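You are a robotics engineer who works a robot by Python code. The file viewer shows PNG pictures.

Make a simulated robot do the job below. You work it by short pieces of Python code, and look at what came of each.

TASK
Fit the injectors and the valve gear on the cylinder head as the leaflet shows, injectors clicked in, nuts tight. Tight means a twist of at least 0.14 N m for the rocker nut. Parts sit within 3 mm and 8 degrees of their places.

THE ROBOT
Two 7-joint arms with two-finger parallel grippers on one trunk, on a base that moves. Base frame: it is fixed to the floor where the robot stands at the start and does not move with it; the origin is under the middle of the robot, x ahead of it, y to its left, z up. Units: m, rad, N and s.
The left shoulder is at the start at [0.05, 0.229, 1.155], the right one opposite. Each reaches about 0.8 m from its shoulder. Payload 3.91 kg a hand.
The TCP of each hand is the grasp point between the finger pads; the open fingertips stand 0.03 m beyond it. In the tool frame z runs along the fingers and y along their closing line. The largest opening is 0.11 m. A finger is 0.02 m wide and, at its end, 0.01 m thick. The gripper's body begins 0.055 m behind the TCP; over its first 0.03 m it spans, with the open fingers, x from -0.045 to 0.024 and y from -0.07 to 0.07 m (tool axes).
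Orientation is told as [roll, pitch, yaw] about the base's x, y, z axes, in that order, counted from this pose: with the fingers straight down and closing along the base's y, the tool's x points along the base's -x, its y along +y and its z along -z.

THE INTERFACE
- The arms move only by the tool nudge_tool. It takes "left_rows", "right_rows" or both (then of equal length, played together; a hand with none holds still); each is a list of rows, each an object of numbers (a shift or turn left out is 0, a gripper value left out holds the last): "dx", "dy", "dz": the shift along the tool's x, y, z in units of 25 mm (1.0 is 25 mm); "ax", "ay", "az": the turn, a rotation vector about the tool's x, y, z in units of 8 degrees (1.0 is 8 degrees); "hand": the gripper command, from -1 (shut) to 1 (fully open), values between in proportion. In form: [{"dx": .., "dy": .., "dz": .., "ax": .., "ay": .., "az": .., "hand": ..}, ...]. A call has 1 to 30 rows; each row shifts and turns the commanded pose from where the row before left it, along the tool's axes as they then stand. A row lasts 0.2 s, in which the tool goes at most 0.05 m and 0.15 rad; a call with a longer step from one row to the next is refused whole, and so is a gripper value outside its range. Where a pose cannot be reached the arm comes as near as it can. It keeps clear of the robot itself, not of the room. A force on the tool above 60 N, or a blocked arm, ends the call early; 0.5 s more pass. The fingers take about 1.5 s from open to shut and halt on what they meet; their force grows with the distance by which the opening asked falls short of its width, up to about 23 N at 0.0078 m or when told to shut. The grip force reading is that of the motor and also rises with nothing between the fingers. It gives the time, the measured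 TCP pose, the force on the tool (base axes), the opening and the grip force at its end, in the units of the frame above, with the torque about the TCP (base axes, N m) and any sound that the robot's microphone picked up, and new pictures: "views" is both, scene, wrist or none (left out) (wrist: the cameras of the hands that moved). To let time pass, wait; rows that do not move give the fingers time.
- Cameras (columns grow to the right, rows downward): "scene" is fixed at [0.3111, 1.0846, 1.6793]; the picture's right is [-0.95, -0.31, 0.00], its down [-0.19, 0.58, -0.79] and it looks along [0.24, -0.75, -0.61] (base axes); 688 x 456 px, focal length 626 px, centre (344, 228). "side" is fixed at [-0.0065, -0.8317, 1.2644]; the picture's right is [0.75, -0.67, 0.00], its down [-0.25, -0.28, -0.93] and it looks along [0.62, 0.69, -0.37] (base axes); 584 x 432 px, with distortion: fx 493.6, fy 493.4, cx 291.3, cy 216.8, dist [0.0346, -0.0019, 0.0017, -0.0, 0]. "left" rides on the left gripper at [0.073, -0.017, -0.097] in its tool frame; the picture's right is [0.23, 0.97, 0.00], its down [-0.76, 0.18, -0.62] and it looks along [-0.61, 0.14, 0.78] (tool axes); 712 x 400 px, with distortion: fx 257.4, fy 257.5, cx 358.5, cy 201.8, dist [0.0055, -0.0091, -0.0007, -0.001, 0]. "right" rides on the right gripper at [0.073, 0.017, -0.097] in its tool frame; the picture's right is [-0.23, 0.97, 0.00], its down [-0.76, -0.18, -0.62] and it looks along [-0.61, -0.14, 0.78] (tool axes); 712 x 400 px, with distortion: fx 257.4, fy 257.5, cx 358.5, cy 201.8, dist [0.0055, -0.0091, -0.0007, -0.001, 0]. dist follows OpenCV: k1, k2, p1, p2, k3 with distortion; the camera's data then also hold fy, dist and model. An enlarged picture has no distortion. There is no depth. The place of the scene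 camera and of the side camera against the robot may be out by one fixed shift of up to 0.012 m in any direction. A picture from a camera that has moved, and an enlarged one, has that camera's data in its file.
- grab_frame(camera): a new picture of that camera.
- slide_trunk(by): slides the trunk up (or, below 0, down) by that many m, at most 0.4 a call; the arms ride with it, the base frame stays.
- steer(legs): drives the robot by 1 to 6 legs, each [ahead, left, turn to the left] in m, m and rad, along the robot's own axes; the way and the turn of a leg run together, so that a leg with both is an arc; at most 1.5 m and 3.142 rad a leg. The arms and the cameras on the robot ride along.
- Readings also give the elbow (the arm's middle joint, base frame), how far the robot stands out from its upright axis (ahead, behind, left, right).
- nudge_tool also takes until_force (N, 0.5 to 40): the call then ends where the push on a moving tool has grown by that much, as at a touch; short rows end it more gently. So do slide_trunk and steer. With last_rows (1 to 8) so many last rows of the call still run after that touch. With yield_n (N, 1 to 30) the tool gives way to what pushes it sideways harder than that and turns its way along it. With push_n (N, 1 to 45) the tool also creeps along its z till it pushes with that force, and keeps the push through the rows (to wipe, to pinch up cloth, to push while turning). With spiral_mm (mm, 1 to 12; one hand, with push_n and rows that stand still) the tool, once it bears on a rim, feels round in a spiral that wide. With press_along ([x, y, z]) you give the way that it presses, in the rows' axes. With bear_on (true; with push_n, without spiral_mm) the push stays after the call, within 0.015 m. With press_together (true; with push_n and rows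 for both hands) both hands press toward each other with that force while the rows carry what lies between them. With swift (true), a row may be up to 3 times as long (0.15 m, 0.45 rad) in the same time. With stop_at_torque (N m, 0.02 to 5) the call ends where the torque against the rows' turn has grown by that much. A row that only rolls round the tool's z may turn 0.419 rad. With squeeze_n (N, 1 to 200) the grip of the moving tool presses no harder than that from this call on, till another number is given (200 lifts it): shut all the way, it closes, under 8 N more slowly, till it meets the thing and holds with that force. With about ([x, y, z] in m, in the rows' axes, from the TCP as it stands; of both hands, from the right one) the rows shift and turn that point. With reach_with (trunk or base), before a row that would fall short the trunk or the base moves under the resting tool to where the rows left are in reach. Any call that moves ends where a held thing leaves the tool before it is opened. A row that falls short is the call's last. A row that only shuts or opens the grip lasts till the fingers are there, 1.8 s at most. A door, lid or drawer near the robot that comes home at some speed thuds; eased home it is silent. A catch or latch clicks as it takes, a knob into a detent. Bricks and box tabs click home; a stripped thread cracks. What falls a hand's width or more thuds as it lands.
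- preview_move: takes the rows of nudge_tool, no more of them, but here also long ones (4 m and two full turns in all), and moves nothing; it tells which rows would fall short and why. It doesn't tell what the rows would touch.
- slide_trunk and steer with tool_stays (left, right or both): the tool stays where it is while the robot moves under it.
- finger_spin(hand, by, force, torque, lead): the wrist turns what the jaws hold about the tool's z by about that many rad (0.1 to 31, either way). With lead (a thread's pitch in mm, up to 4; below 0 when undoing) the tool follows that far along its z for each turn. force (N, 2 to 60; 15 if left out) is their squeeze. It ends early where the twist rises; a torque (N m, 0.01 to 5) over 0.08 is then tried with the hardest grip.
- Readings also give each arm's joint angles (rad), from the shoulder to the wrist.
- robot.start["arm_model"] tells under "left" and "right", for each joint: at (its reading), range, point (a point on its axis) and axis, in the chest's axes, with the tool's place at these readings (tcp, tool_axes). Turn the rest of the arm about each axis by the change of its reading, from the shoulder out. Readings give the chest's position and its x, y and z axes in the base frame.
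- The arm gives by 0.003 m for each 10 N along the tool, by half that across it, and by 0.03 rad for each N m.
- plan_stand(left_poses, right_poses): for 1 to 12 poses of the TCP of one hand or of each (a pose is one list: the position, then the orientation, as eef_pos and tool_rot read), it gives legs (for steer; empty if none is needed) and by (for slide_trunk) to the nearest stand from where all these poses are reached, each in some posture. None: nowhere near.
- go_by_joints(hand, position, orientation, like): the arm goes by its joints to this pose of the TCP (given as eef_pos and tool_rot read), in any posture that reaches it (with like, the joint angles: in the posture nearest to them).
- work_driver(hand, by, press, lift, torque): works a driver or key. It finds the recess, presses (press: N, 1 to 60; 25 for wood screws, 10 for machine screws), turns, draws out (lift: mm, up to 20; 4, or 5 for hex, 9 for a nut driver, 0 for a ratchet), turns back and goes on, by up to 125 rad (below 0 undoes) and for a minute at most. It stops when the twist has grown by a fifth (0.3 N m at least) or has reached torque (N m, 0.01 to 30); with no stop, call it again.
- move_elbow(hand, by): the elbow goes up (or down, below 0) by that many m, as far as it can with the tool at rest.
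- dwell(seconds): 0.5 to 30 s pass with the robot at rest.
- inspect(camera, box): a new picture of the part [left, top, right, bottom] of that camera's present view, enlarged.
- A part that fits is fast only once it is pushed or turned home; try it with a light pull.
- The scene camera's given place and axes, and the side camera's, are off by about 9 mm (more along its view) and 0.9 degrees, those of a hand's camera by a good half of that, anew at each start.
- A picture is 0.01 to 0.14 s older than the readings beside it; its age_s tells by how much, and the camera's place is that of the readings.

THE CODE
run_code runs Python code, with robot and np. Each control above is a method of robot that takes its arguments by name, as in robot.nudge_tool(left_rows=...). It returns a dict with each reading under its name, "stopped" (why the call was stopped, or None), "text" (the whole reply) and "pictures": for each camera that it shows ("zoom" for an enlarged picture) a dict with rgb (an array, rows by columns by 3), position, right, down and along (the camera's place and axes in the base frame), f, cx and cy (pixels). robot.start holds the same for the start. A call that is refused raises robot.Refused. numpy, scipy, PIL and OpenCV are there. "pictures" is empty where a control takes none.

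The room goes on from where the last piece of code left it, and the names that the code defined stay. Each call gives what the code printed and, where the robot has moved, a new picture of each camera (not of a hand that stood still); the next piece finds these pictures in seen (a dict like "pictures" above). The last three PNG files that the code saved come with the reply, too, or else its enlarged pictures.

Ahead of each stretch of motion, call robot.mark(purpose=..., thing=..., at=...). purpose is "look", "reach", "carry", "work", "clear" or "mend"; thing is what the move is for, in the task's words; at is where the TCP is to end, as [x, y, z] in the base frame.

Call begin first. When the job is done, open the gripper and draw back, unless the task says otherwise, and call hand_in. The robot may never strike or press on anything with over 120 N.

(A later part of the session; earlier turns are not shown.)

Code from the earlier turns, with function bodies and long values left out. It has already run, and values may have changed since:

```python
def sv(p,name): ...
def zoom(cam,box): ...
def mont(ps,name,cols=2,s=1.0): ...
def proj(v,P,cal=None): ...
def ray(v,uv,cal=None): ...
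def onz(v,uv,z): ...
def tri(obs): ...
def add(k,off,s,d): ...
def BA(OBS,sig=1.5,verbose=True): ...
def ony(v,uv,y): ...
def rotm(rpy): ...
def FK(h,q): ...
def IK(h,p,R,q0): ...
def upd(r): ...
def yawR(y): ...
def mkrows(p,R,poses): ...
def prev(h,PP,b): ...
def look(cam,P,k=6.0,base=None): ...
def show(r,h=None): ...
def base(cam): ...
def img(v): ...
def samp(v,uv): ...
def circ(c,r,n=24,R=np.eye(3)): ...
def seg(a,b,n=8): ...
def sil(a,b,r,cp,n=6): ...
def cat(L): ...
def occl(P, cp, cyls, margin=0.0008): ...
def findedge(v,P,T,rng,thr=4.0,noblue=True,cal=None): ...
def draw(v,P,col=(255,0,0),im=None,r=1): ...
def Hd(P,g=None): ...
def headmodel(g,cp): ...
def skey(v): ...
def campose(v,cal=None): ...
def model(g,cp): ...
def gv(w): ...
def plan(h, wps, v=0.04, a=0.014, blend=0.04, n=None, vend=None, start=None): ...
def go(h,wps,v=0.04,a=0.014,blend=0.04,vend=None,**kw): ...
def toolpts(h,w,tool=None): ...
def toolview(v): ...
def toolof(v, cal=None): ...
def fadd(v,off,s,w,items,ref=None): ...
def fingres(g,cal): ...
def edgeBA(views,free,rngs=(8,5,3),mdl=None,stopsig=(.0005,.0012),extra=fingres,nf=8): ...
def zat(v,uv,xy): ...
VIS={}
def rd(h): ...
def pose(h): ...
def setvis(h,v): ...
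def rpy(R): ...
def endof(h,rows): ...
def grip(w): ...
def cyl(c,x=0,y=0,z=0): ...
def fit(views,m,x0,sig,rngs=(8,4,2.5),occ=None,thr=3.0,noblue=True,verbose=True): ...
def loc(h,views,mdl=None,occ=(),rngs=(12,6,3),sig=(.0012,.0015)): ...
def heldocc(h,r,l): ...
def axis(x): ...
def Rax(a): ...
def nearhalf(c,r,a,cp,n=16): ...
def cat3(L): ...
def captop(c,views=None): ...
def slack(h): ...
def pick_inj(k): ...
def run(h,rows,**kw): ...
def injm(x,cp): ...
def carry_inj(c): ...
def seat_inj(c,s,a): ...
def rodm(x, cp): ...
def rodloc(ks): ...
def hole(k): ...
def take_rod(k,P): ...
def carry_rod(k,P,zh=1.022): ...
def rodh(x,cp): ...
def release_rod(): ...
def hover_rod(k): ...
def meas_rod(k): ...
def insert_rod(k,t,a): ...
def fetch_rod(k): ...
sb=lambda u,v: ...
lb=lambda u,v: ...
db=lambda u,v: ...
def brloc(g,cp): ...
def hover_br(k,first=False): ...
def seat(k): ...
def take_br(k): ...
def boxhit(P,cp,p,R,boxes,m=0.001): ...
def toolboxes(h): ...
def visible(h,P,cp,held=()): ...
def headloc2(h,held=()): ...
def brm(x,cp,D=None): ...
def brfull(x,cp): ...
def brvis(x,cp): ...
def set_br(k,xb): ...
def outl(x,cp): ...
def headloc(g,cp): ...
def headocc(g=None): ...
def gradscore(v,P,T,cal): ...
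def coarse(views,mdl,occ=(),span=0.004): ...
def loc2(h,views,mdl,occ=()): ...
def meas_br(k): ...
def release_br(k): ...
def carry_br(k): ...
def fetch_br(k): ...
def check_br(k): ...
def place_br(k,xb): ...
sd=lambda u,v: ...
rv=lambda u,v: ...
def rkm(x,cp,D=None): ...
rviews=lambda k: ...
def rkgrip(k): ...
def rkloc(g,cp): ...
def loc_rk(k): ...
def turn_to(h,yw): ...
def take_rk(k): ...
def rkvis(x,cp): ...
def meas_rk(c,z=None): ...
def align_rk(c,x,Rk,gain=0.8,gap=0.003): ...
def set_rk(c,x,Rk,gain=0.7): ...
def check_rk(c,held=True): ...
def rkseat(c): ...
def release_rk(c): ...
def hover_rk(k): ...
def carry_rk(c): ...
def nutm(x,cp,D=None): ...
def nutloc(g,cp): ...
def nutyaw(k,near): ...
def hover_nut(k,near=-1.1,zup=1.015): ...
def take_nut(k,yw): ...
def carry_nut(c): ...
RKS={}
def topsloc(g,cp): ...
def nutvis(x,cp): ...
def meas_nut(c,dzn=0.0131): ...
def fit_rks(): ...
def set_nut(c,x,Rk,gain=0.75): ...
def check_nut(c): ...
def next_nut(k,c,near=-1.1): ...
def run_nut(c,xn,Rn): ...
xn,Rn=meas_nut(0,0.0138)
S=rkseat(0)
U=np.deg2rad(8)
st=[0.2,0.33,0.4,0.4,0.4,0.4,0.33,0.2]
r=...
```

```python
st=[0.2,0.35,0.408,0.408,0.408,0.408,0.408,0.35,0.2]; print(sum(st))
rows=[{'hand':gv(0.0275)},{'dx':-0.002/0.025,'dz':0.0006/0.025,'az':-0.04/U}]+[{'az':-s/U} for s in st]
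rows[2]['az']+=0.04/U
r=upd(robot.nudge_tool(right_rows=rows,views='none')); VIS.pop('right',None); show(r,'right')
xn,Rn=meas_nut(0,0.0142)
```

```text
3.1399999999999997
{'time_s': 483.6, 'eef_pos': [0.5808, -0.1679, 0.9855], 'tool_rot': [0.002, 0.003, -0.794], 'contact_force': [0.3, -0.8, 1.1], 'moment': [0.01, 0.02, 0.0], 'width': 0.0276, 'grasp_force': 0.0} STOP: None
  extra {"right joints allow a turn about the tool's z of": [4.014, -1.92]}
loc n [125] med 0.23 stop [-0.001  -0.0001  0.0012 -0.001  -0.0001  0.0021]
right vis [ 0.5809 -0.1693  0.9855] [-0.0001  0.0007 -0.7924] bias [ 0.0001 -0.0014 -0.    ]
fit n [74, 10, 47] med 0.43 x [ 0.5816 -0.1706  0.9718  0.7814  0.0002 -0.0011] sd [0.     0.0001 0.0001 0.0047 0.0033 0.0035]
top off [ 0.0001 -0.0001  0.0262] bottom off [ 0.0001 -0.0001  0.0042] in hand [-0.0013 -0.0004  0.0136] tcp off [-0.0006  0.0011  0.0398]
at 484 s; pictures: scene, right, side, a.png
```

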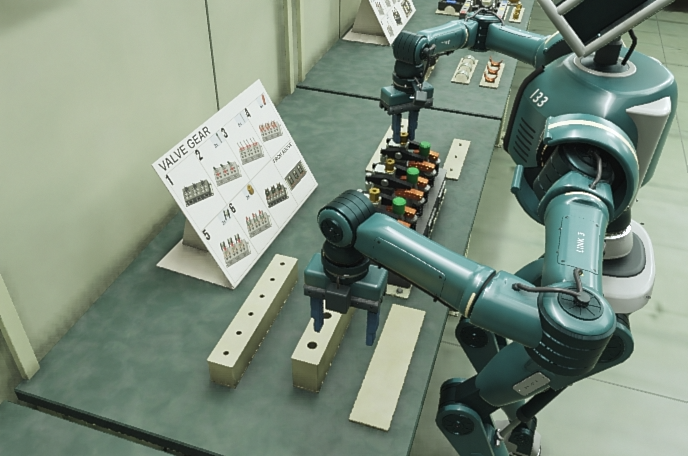

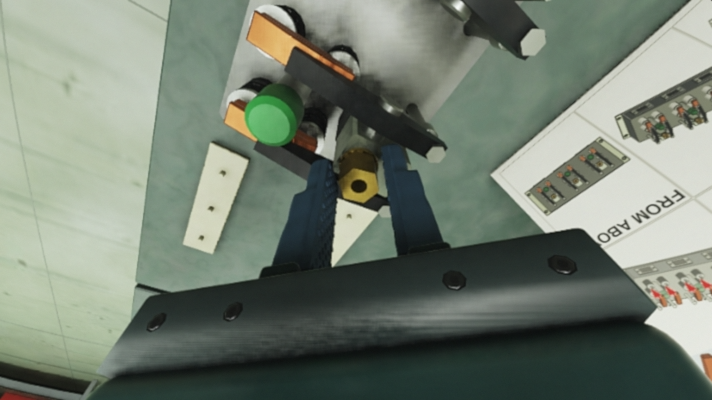

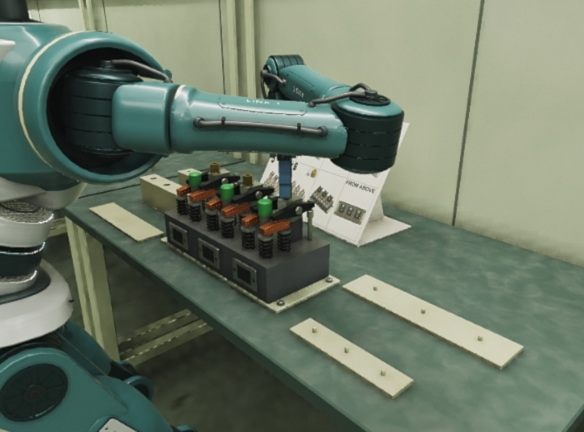

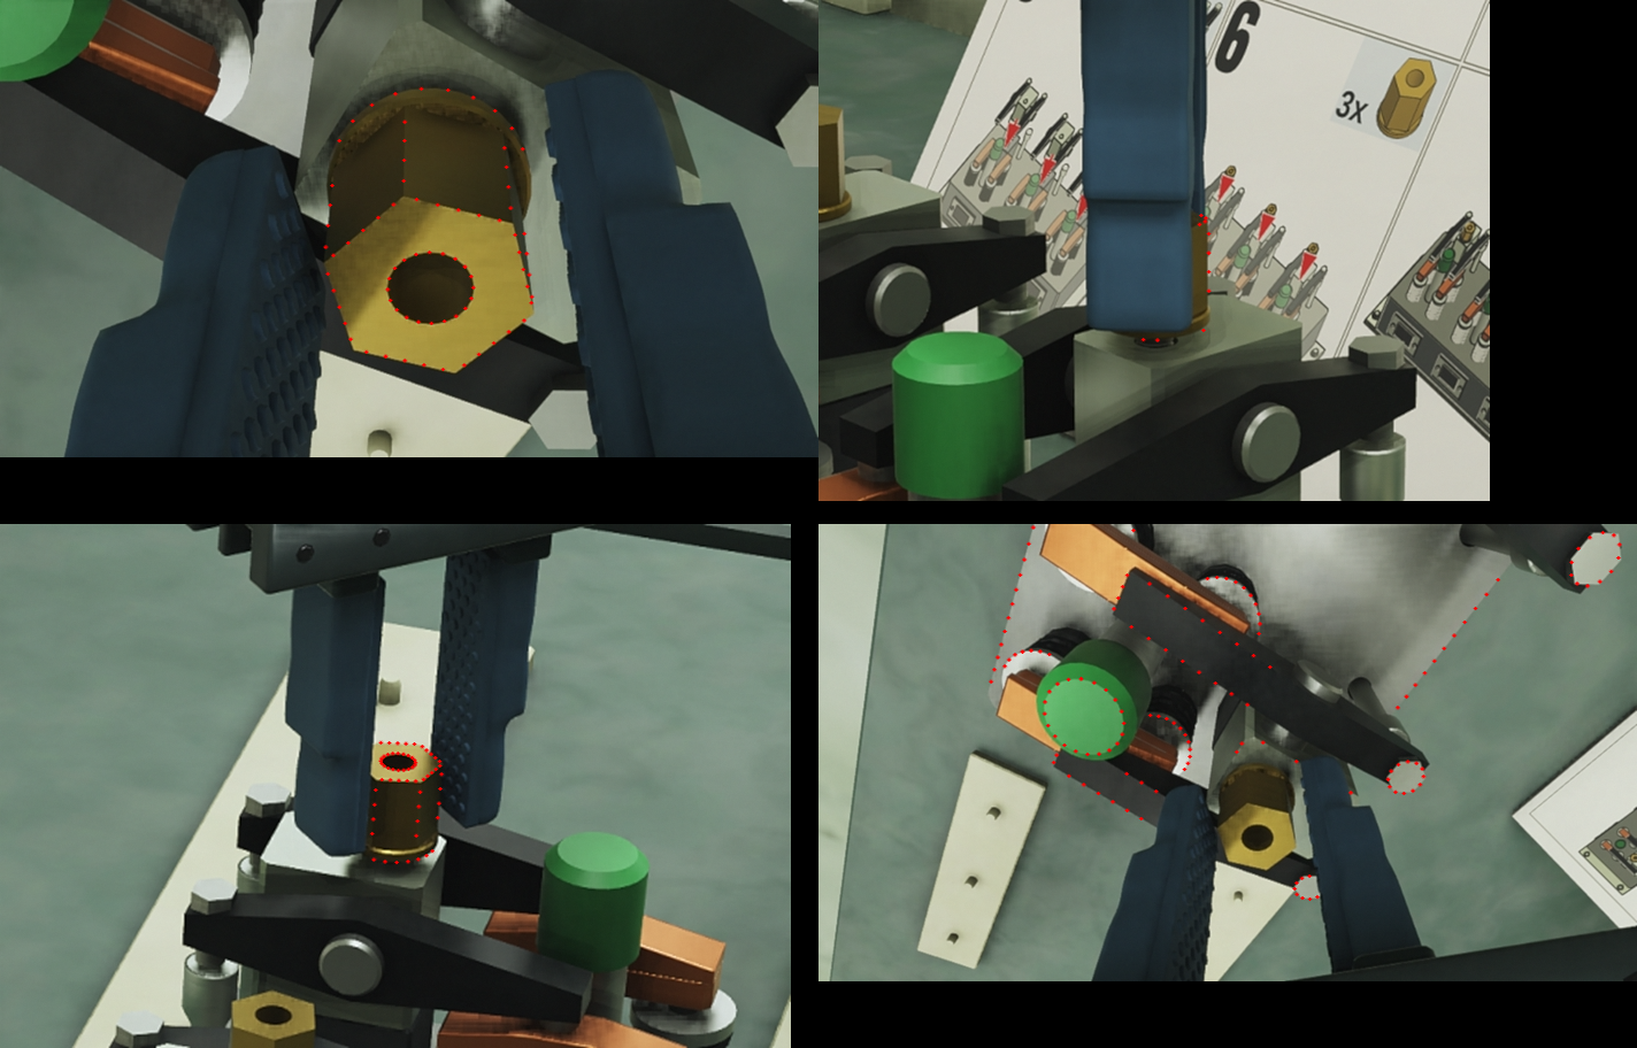

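```python
r=upd(robot.nudge_tool(right_rows=[{'dx':-0.001/0.025,'dy':-0.0003/0.025,'hand':-1},{}],views='none')); VIS.pop('right',None); show(r,'right')
r=upd(robot.finger_spin(hand='right',by=31,lead=1.5,torque=0.2)); VIS.pop('right',None); show(r,'right'); print(r['text'])
x=check_nut(0)
```

```text
{'time_s': 484.1, 'eef_pos': [0.5813, -0.1699, 0.9873], 'tool_rot': [0.002, 0.004, -0.79], 'contact_force': [0.0, 0.3, 0.2], 'moment': [0.01, 0.01, 0.05], 'width': 0.0187, 'grasp_force': 23.0} STOP: None
  extra {"right joints allow a turn about the tool's z of": [4.014, -1.745]}
{'time_s': 551.1, 'eef_pos': [0.5806, -0.1699, 0.9811], 'tool_rot': [0.0, 0.003, 1.821], 'contact_force': [0.4, 0.3, 0.6], 'moment': [0.0, 0.01, -0.02], 'width': 0.0299, 'grasp_force': 0.0} STOP: None
  extra {'left_mean force': [0.17, 0.09, -0.1], 'right_mean force': [-0.11, 0.09, 0.07], 'fingers rolled': 22.515, 'strokes': 8}
time_s: 551.1
left_eef_pos: [0.5181, 0.4505, 0.9907]
left_tool_rot: [0.0, 0.0, 1.569]
left_contact_force: [1.2, -0.1, -0.1]
left_mean force: [0.17, 0.09, -0.1]
left_moment: [-0.02, -0.01, -0.01]
left_width: 0.0718
left_grasp_force: 0.1
left_joint angles: [1.892, 1.662, -1.798, 1.988, -1.56, 1.667, -1.243]
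left_elbow: [0.2285, 0.5309, 1.1525]
right_eef_pos: [0.5806, -0.1699, 0.9811]
right_tool_rot: [0.0, 0.003, 1.821]
right_contact_force: [0.4, 0.3, 0.6]
right_mean force: [-0.11, 0.09, 0.07]
right_moment: [0.0, 0.01, -0.02]
right_width: 0.0299
right_grasp_force: 0.0
right_joint angles: [1.157, 0.71, -1.04, 2.051, -1.747, 1.93, 2.543]
right_elbow: [0.4683, -0.4273, 1.069]
trunk travel left (down, up): [-0.378, 0.125]
robot x, y, heading: [0.187, -0.0076, 0.002]
stands out: [0.454, 0.295, 0.596, 0.488]
chest position: [0.1871, -0.0098, 1.158]
chest axes: [[1.0, 0.0, 0.0], [0.0, 1.0, 0.0], [0.0, 0.0, 1.0]]
fingers rolled: 22.515
strokes: 8
fit n [10, 70] med 0.23 x [ 0.5814 -0.1703  0.9674  0.2554 -0.0012 -0.0017] sd [0.0001 0.0001 0.0001 0.012  0.0062 0.0067]
nut top over block [-0.0001  0.0002  0.0217] yaw 0.25537651053181953
at 551 s; pictures: scene, right, side, c.png
```

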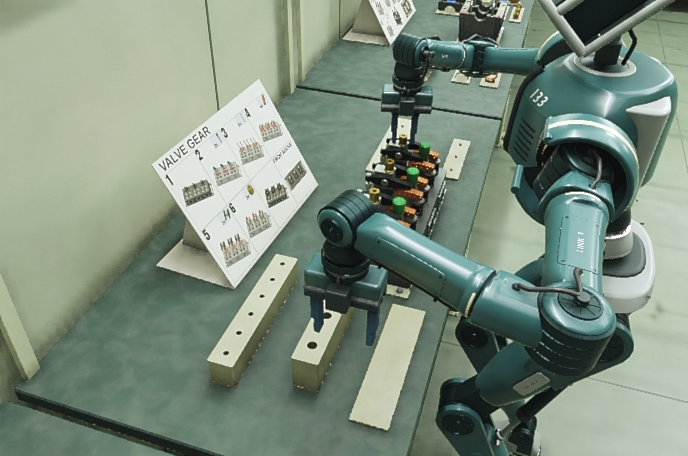

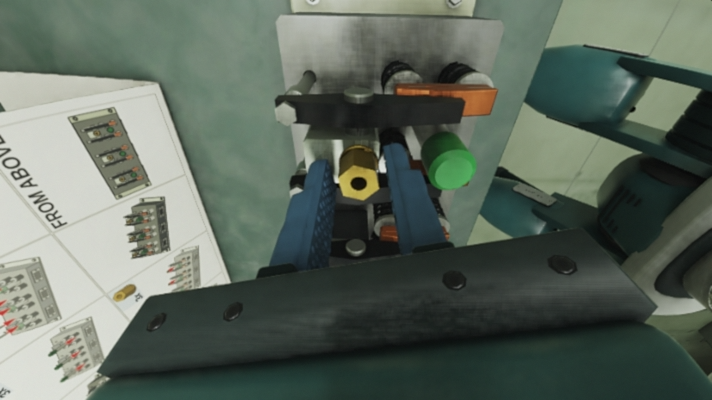

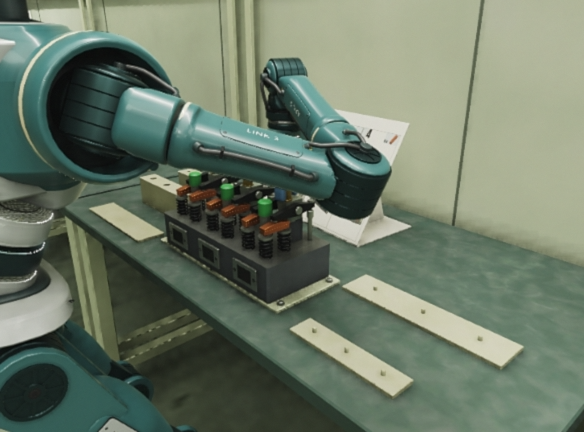

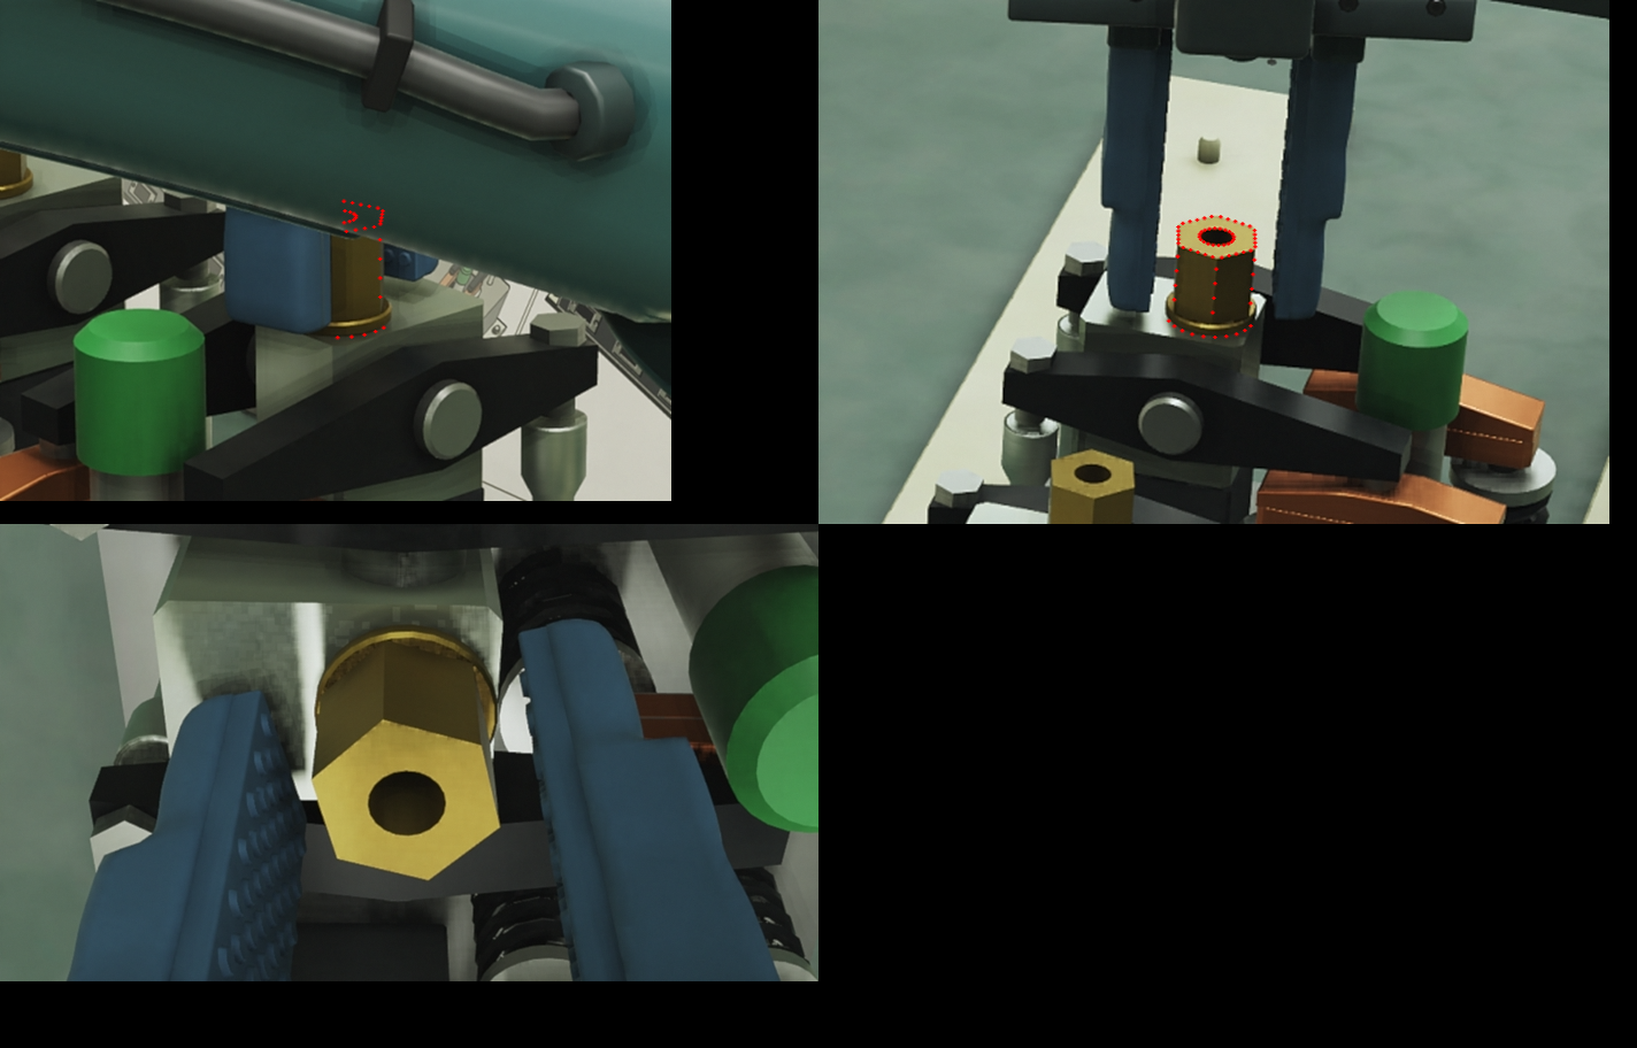

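```python
r=upd(robot.finger_spin(hand='right',by=4,lead=1.5,torque=0.2)); VIS.pop('right',None); show(r,'right'); print(r['text'])
x=check_nut(0)
```

```text
{'time_s': 569.0, 'eef_pos': [0.5807, -0.1698, 0.9809], 'tool_rot': [0.001, 0.004, -1.477], 'contact_force': [0.1, -1.4, -0.7], 'moment': [0.01, 0.01, 0.04], 'width': 0.0299, 'grasp_force': 0.0} STOP: the twist at the wrist rose to the torque asked for
  extra {'left_mean force': [-0.08, 0.06, 0.11], 'right_mean force': [-0.05, -0.14, 0.12], 'fingers rolled': 0.035, 'strokes': 2}
time_s: 569.0
left_eef_pos: [0.5181, 0.4504, 0.9907]
left_tool_rot: [0.0, 0.0, 1.569]
left_contact_force: [-0.2, -0.3, -0.3]
left_mean force: [-0.08, 0.06, 0.11]
left_moment: [0.04, 0.02, 0.03]
left_width: 0.0718
left_grasp_force: 0.1
left_joint angles: [1.892, 1.662, -1.798, 1.988, -1.56, 1.669, -1.243]
left_elbow: [0.2307, 0.5273, 1.1523]
right_eef_pos: [0.5807, -0.1698, 0.9809]
right_tool_rot: [0.001, 0.004, -1.477]
right_contact_force: [0.1, -1.4, -0.7]
right_mean force: [-0.05, -0.14, 0.12]
right_moment: [0.01, 0.01, 0.04]
right_width: 0.0299
right_grasp_force: 0.0
right_joint angles: [1.257, 0.749, -1.159, 2.047, -1.689, 1.841, -0.431]
right_elbow: [0.4655, -0.4382, 1.0934]
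trunk travel left (down, up): [-0.378, 0.125]
robot x, y, heading: [0.187, -0.0076, 0.002]
stands out: [0.452, 0.295, 0.596, 0.495]
chest position: [0.1871, -0.0098, 1.158]
chest axes: [[1.0, 0.0, 0.0], [0.0, 1.0, 0.0], [0.0, 0.0, 1.0]]
fingers rolled: 0.035
strokes: 2
stopped: the twist at the wrist rose to the torque asked for
fit n [37, 72] med 0.23 x [ 0.5814 -0.1704  0.9673  0.0929 -0.0009 -0.0003] sd [0.0001 0.0001 0.     0.0105 0.0055 0.0055]
nut top over block [-0.0001  0.0001  0.0217] yaw 0.0928808111638371
at 569 s; pictures: scene, right, side, c.png
```

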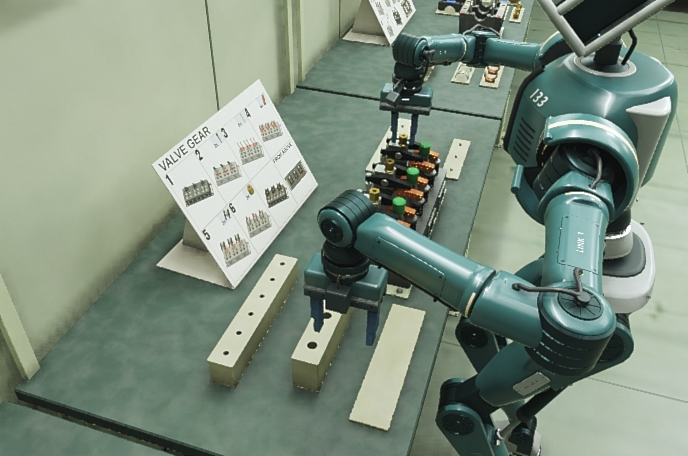

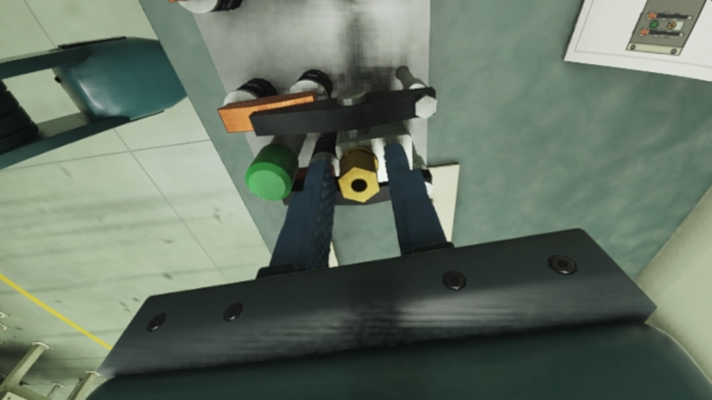

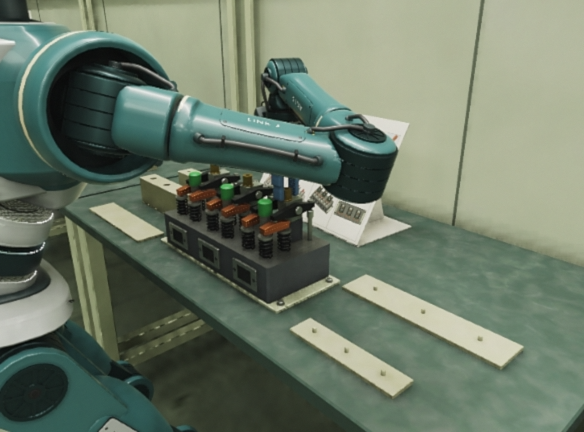

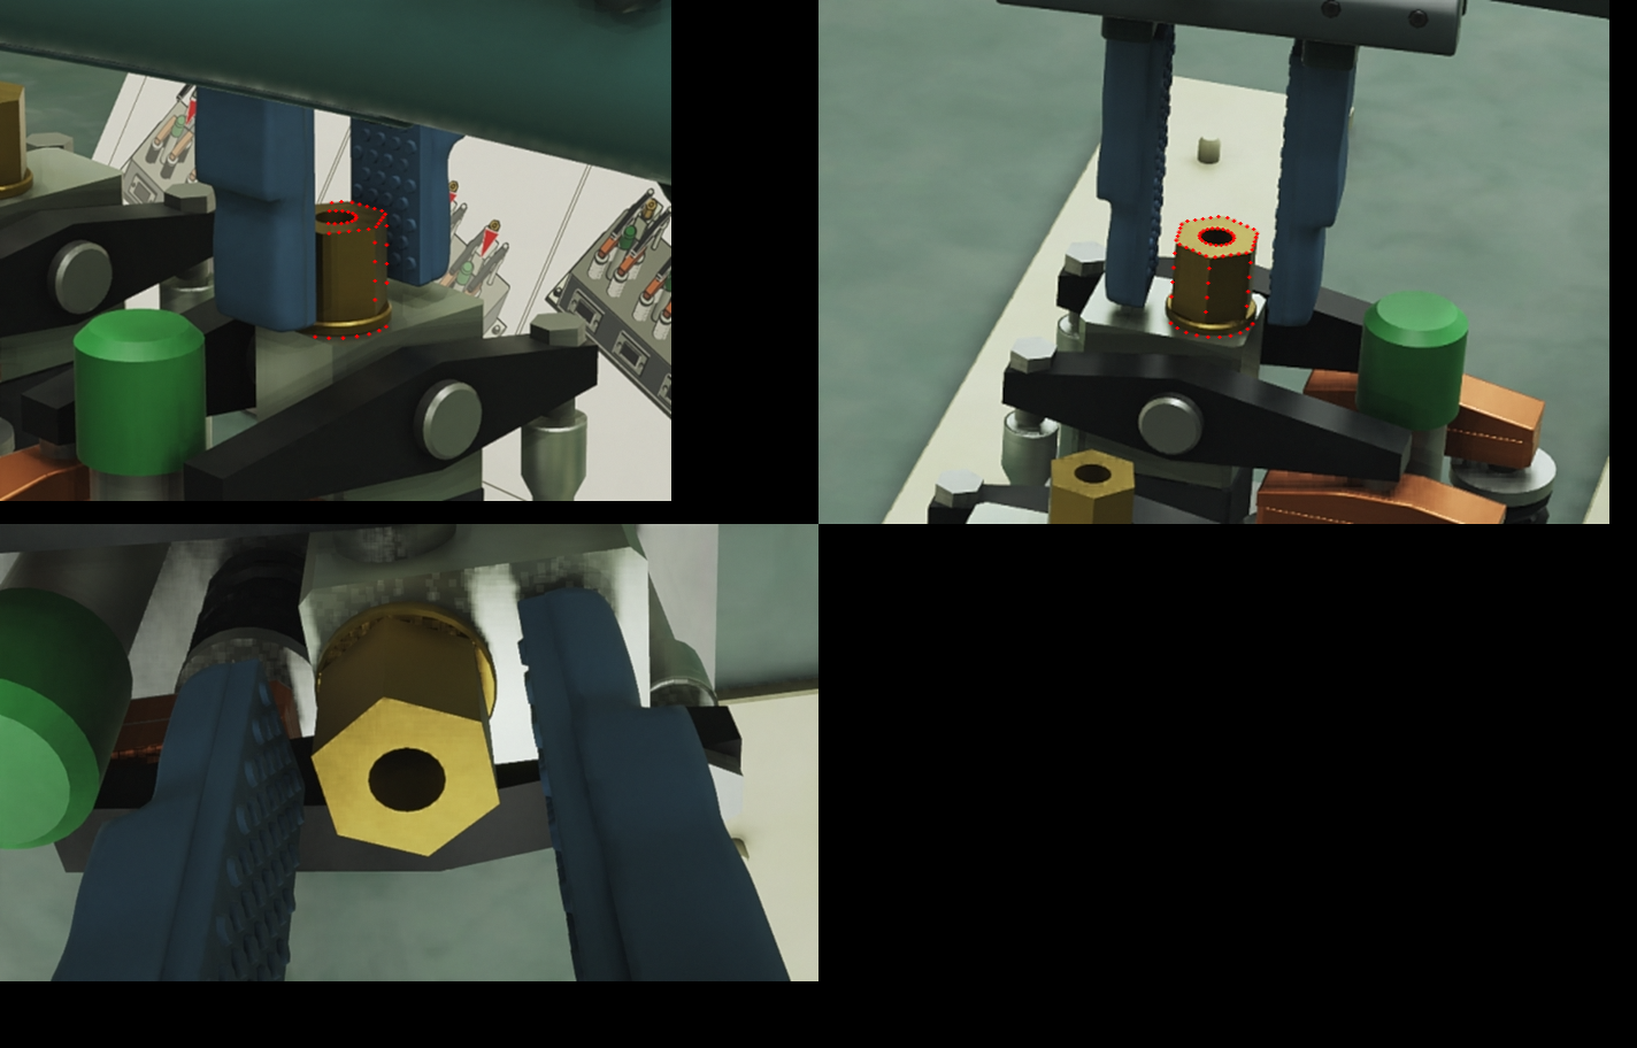

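```python
p,R=pose('right'); print(p)
wps=[([p[0],p[1],1.035],None,0.03),([0.56,-0.24,1.07],None,0.06),([0.52,-0.38,1.08],None,0.08)]
rows=plan('right',wps,0.04,0.014,0.02)
pv=robot.preview_move(right_rows=rows); print(len(rows),pv['text'][:600])
robot.mark(purpose='clear',thing='rocker nut',at=[0.52,-0.38,1.08])
r=run('right',rows,views='none')
```

```text
[ 0.5808 -0.1712  0.9809]
10 every row is in reach
{'time_s': 571.4, 'eef_pos': [0.5211, -0.3795, 1.0791], 'tool_rot': [-0.002, 0.003, -1.474], 'contact_force': [0.0, 0.5, -0.1], 'moment': [-0.02, -0.01, -0.02], 'width': 0.0801, 'grasp_force': 0.1} STOP: None
  extra {"right joints allow a turn about the tool's z of": [3.84, -1.92]}
   err mm [ 1.2 -0.9 -0.9] rot [-0.001  0.003  0.003]
at 571 s; pictures: scene, right, side
```

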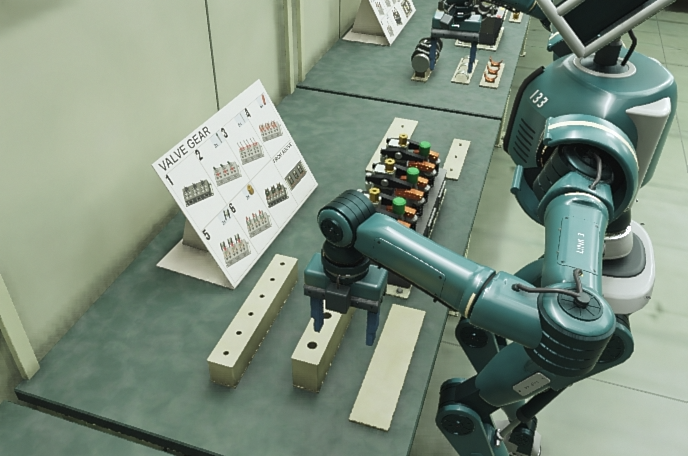

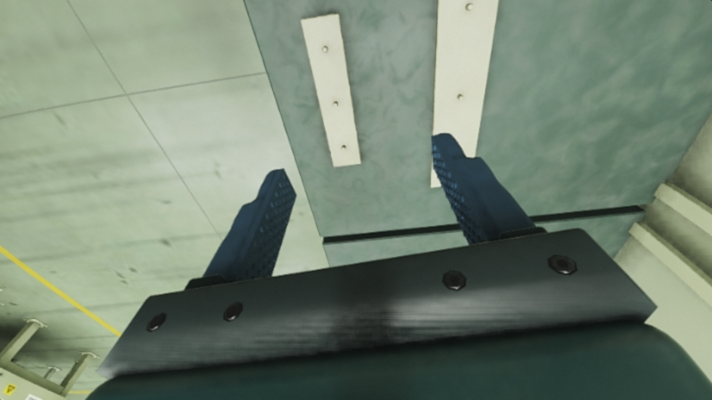

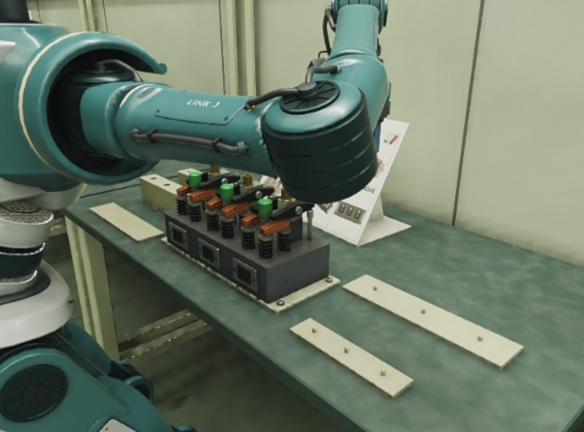

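```python
from PIL import Image
a=robot.inspect(camera='side',box=[150,150,340,310])['pictures']['zoom']['rgb']
b_=robot.inspect(camera='scene',box=[340,125,470,245])['pictures']['zoom']['rgb']
c_=robot.inspect(camera='scene',box=[150,80,320,290])['pictures']['zoom']['rgb']
for n,im in (('f1',a),('f2',b_),('f3',c_)):
    Image.fromarray(im).resize((im.shape[1]*2,im.shape[0]*2),Image.LANCZOS).save(n+'.png')
```

```text
at 571 s; pictures: f1.png, f2.png, f3.png
```

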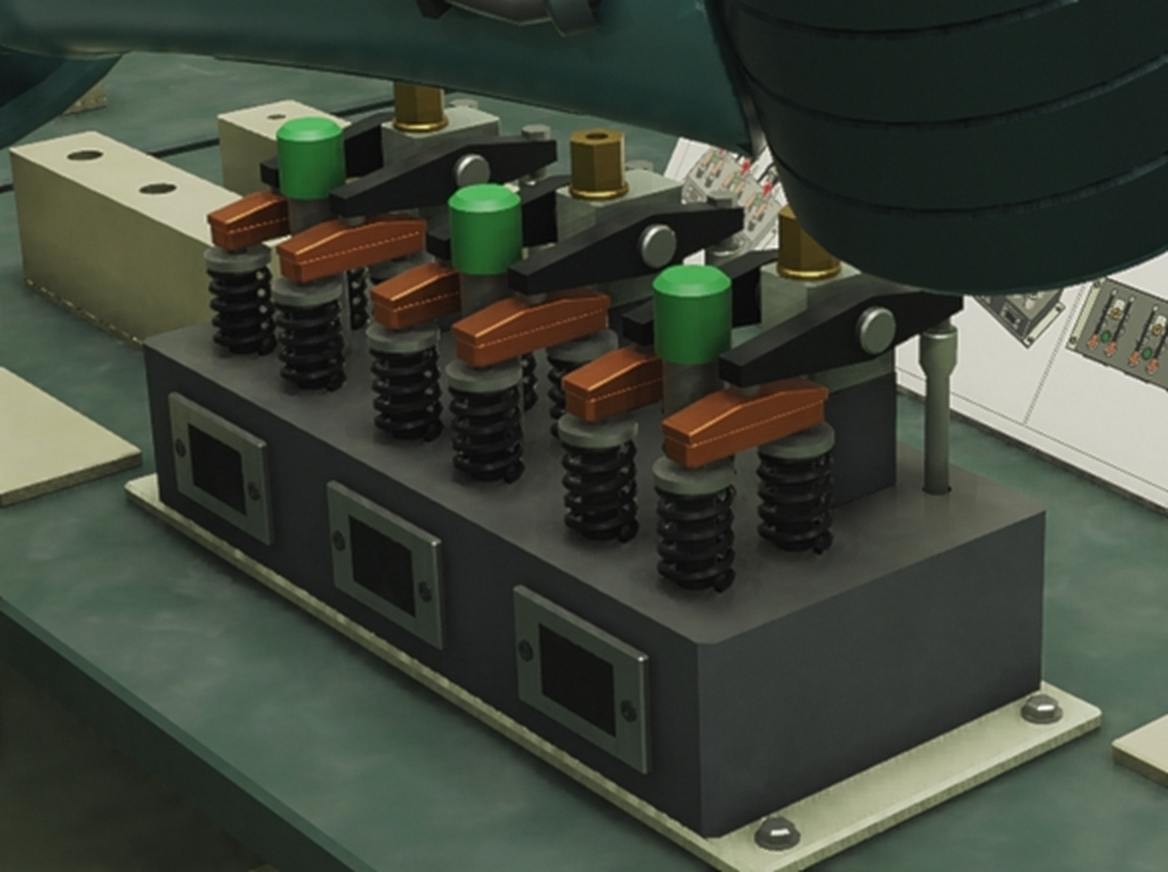

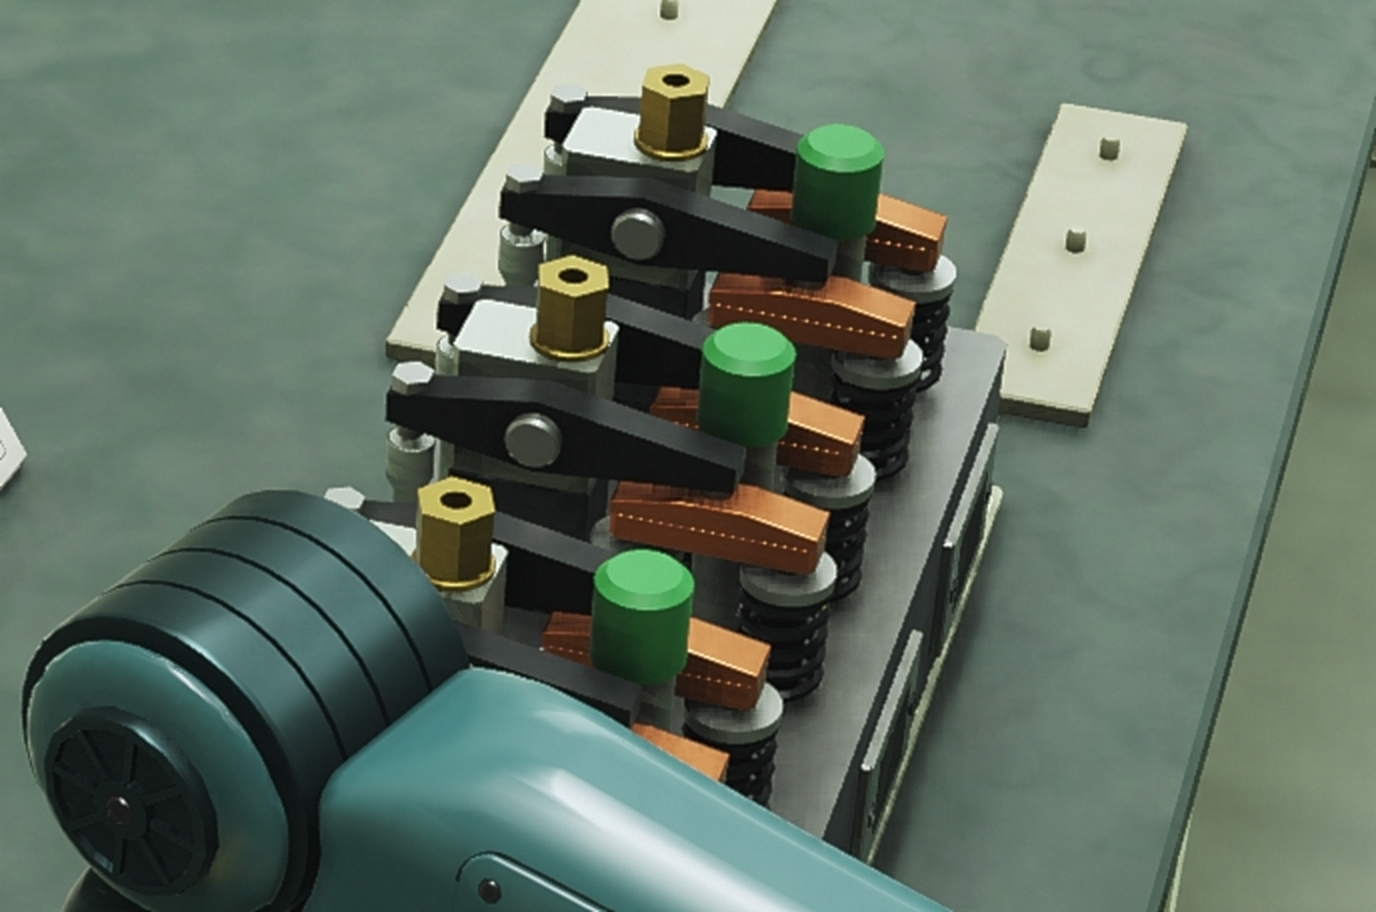

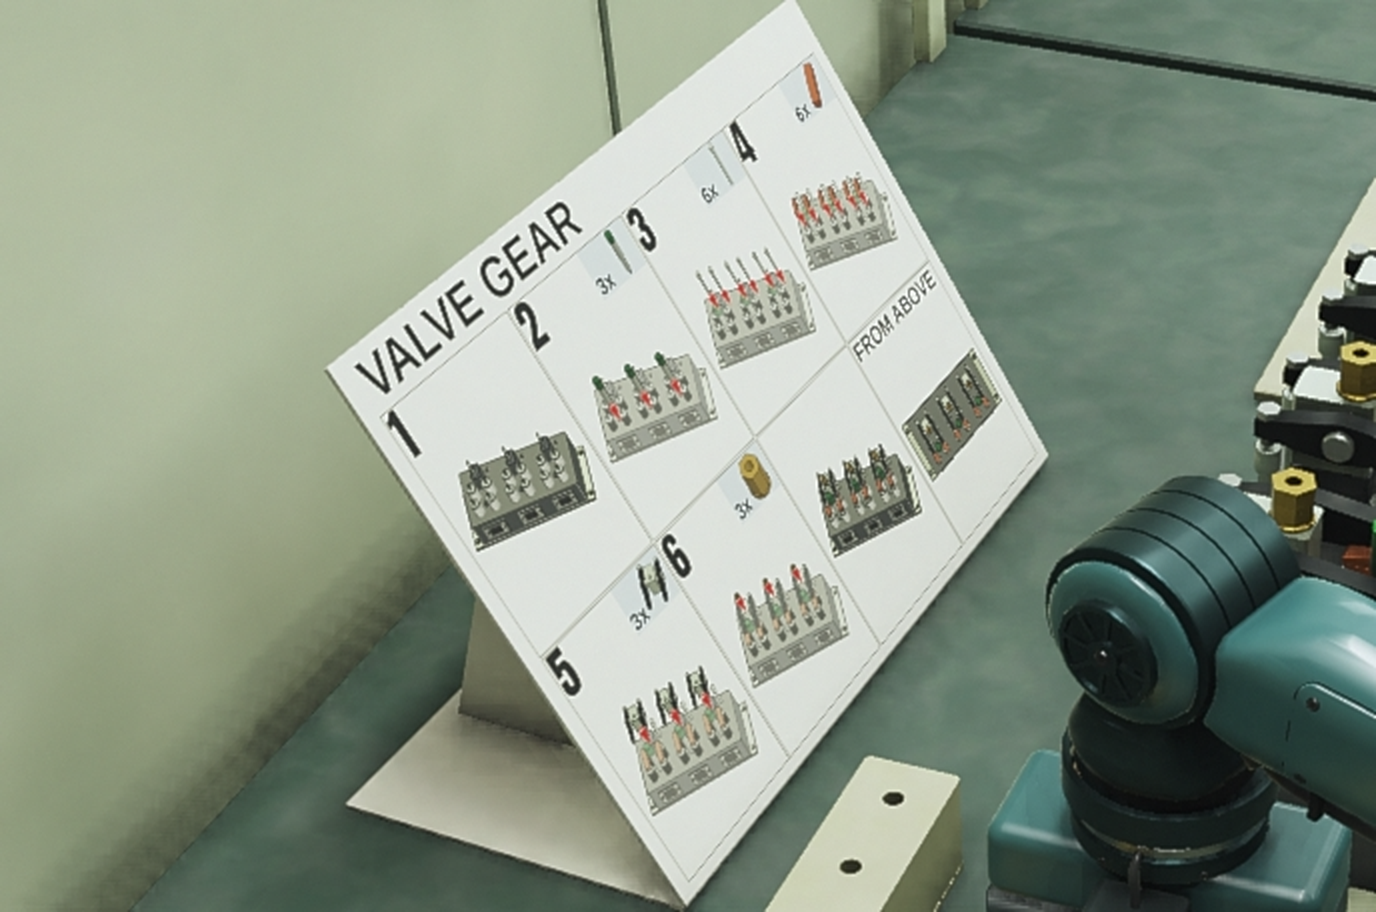

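```python
print('injector caps'); 
for c in range(3):
    x,_=captop(c); print(c,(x[:2]-cyl(c)[:2]).round(4),round(x[2],4))
print('bridges')
for k in range(6):
    try:
        xb=check_br(k); print('   rot',np.rad2deg(xb[3:]).round(1))
    except Exception as e: print(k,e)
print('rockers'); fit_rks()
for c in range(3): print(np.rad2deg(RKS[c][3:]).round(1))
print('nuts')
for c in (2,1,0):
    try: check_nut(c)
    except Exception as e: print(c,e)
```

```text
injector caps
fit n [29, 30] med 0.15 x [ 0.5294 -0.1703  0.9565] sd [0.0001 0.0001 0.0001]
0 [-0.0001  0.0001] 0.9565
fit n [30, 30] med 0.16 x [ 0.5296 -0.0506  0.9565] sd [0.0001 0.0001 0.0001]
1 [-0. -0.] 0.9565
fit n [28, 31] med 0.15 x [0.5296 0.069  0.9564] sd [0.0001 0.0001 0.0001]
2 [ 0.     -0.0002] 0.9564
bridges
fit n [37, 14] med 0.19 x [ 0.5291 -0.1964  0.9177 -0.0027 -0.0156 -0.0073] sd [0.0002 0.0002 0.0001 0.0087 0.0105 0.0051]
seat 0 [-0.0004  0.      0.0001]
   rot [-0.2 -0.9 -0.4]
fit n [18, 30] med 0.21 x [ 0.5289 -0.144   0.9174  0.0006 -0.0114 -0.0069] sd [0.0002 0.0002 0.0001 0.0077 0.0123 0.0065]
seat 1 [-0.0006  0.0004 -0.0002]
   rot [ 0.  -0.7 -0.4]
fit n [37, 19] med 0.16 x [ 0.5295 -0.076   0.9176  0.0018 -0.0169 -0.0056] sd [0.0002 0.0002 0.0001 0.0064 0.0105 0.0037]
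seat 2 [-0.      0.0006  0.0001]
   rot [ 0.1 -1.  -0.3]
fit n [15, 30] med 0.27 x [ 0.529  -0.0249  0.9175 -0.0034 -0.0053 -0.0161] sd [0.0002 0.0002 0.0001 0.0082 0.0125 0.0065]
seat 3 [-0.0006 -0.0003 -0.0001]
   rot [-0.2 -0.3 -0.9]
fit n [37, 19] med 0.27 x [ 0.5297  0.0439  0.9176  0.0021 -0.0091 -0.0067] sd [0.0002 0.0002 0.0001 0.0067 0.0113 0.0041]
seat 4 [0.0001 0.0007 0.    ]
   rot [ 0.1 -0.5 -0.4]
fit n [19, 13] med 0.25 x [ 0.5292  0.095   0.9173 -0.0011  0.007  -0.0071] sd [0.0003 0.0002 0.0002 0.009  0.0151 0.0108]
seat 5 [-0.0004 -0.0001 -0.0002]
   rot [-0.1  0.4 -0.4]
rockers
fit n [45, 69] med 0.31 x [ 0.582  -0.1703  0.9455 -0.0034 -0.0012  0.0108] sd [0.0001 0.0001 0.0001 0.0031 0.0025 0.0019]
0 [ 0.0005  0.0002 -0.0001]
fit n [63, 66] med 0.29 x [ 0.5821 -0.0508  0.9457  0.0003 -0.0005  0.0089] sd [0.0001 0.0001 0.0001 0.0024 0.0022 0.0014]
1 [ 0.0005 -0.0002 -0.    ]
fit n [65, 42] med 0.22 x [ 0.5819  0.0686  0.9457  0.0007 -0.0009  0.0088] sd [0.0001 0.0001 0.0001 0.0028 0.0023 0.0015]
2 [ 0.0003 -0.0006 -0.    ]
[-0.2 -0.1  0.6]
[ 0.  -0.   0.5]
[ 0.  -0.   0.5]
nuts
fit n [26, 68] med 0.19 x [ 0.5815  0.0694  0.9675  0.3917 -0.0044 -0.005 ] sd [0.0001 0.0001 0.0001 0.0088 0.0062 0.0054]
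nut top over block [-0.0002  0.0002  0.0218] yaw 0.3916977896963378
fit n [31, 72] med 0.26 x [ 0.5814 -0.0506  0.9674  0.291  -0.002  -0.003 ] sd [0.0001 0.0001 0.0001 0.0095 0.0059 0.0056]
nut top over block [-0.0001  0.0001  0.0217] yaw 0.2909728241149885
fit n [31, 73] med 0.32 x [ 0.5814 -0.1702  0.9674  0.0966 -0.0036 -0.0032] sd [0.0001 0.0001 0.0001 0.0088 0.0062 0.0057]
nut top over block [-0.0002  0.0002  0.0217] yaw 0.09658831733335722
at 571 s; pictures: c.png
```

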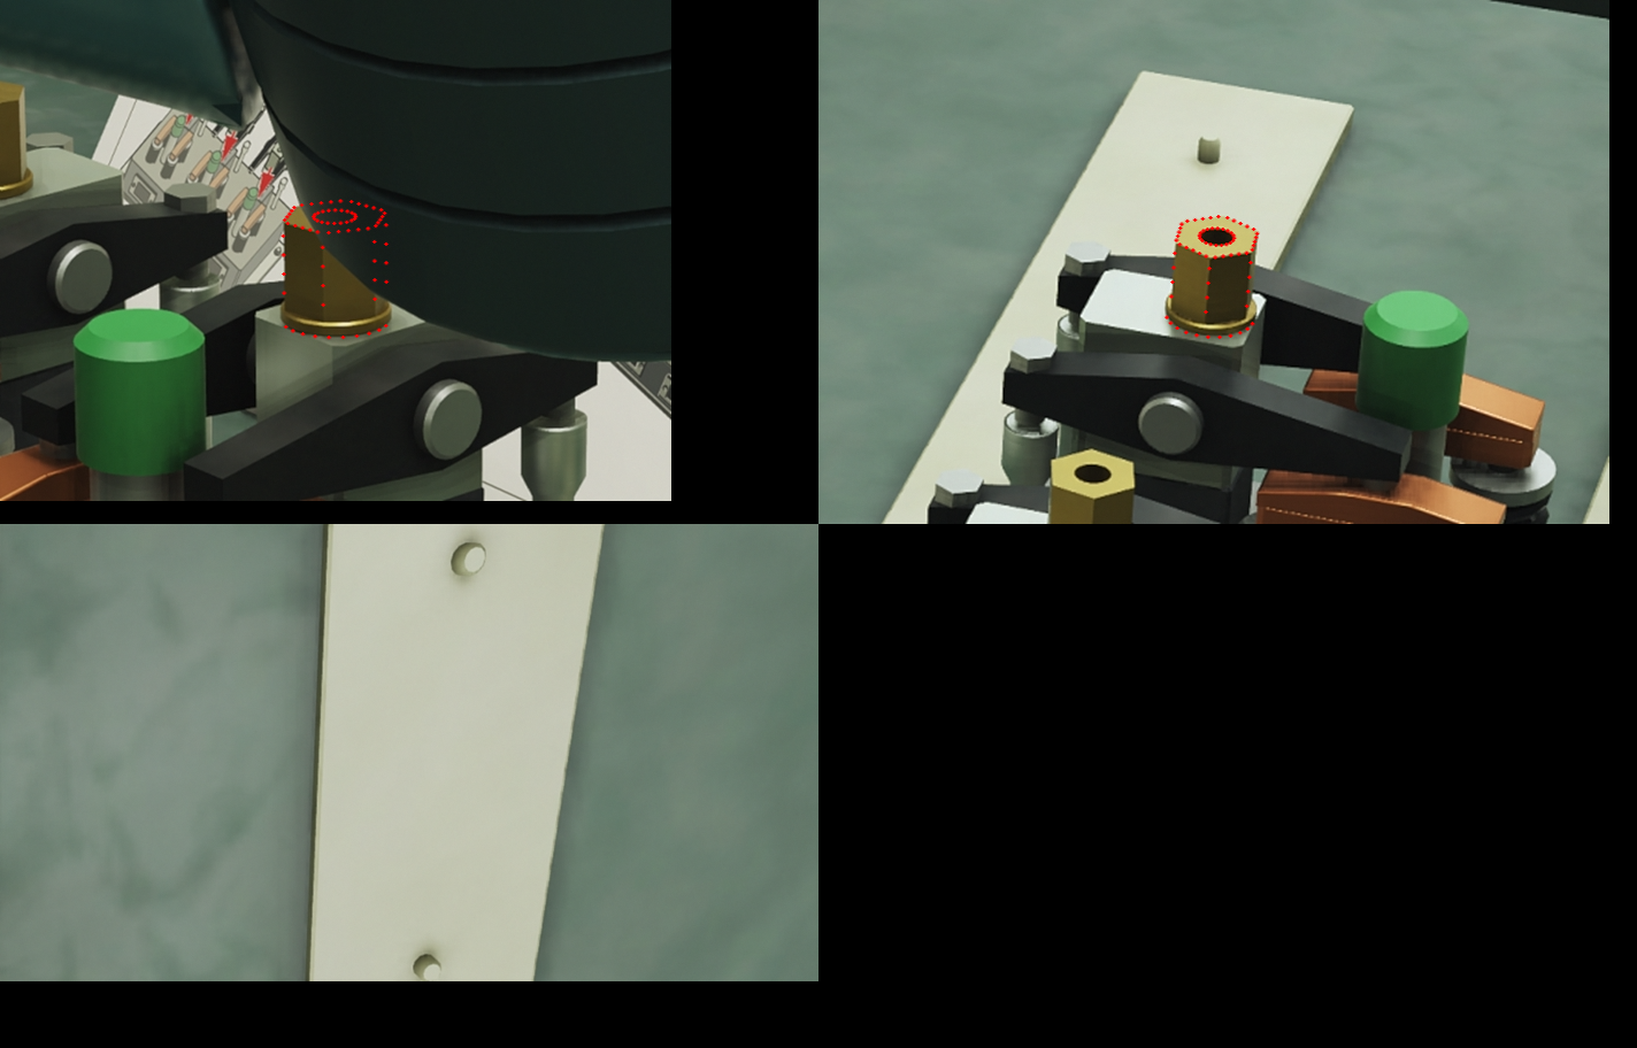

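Request:
hand_in()

```text
Handed in.
```

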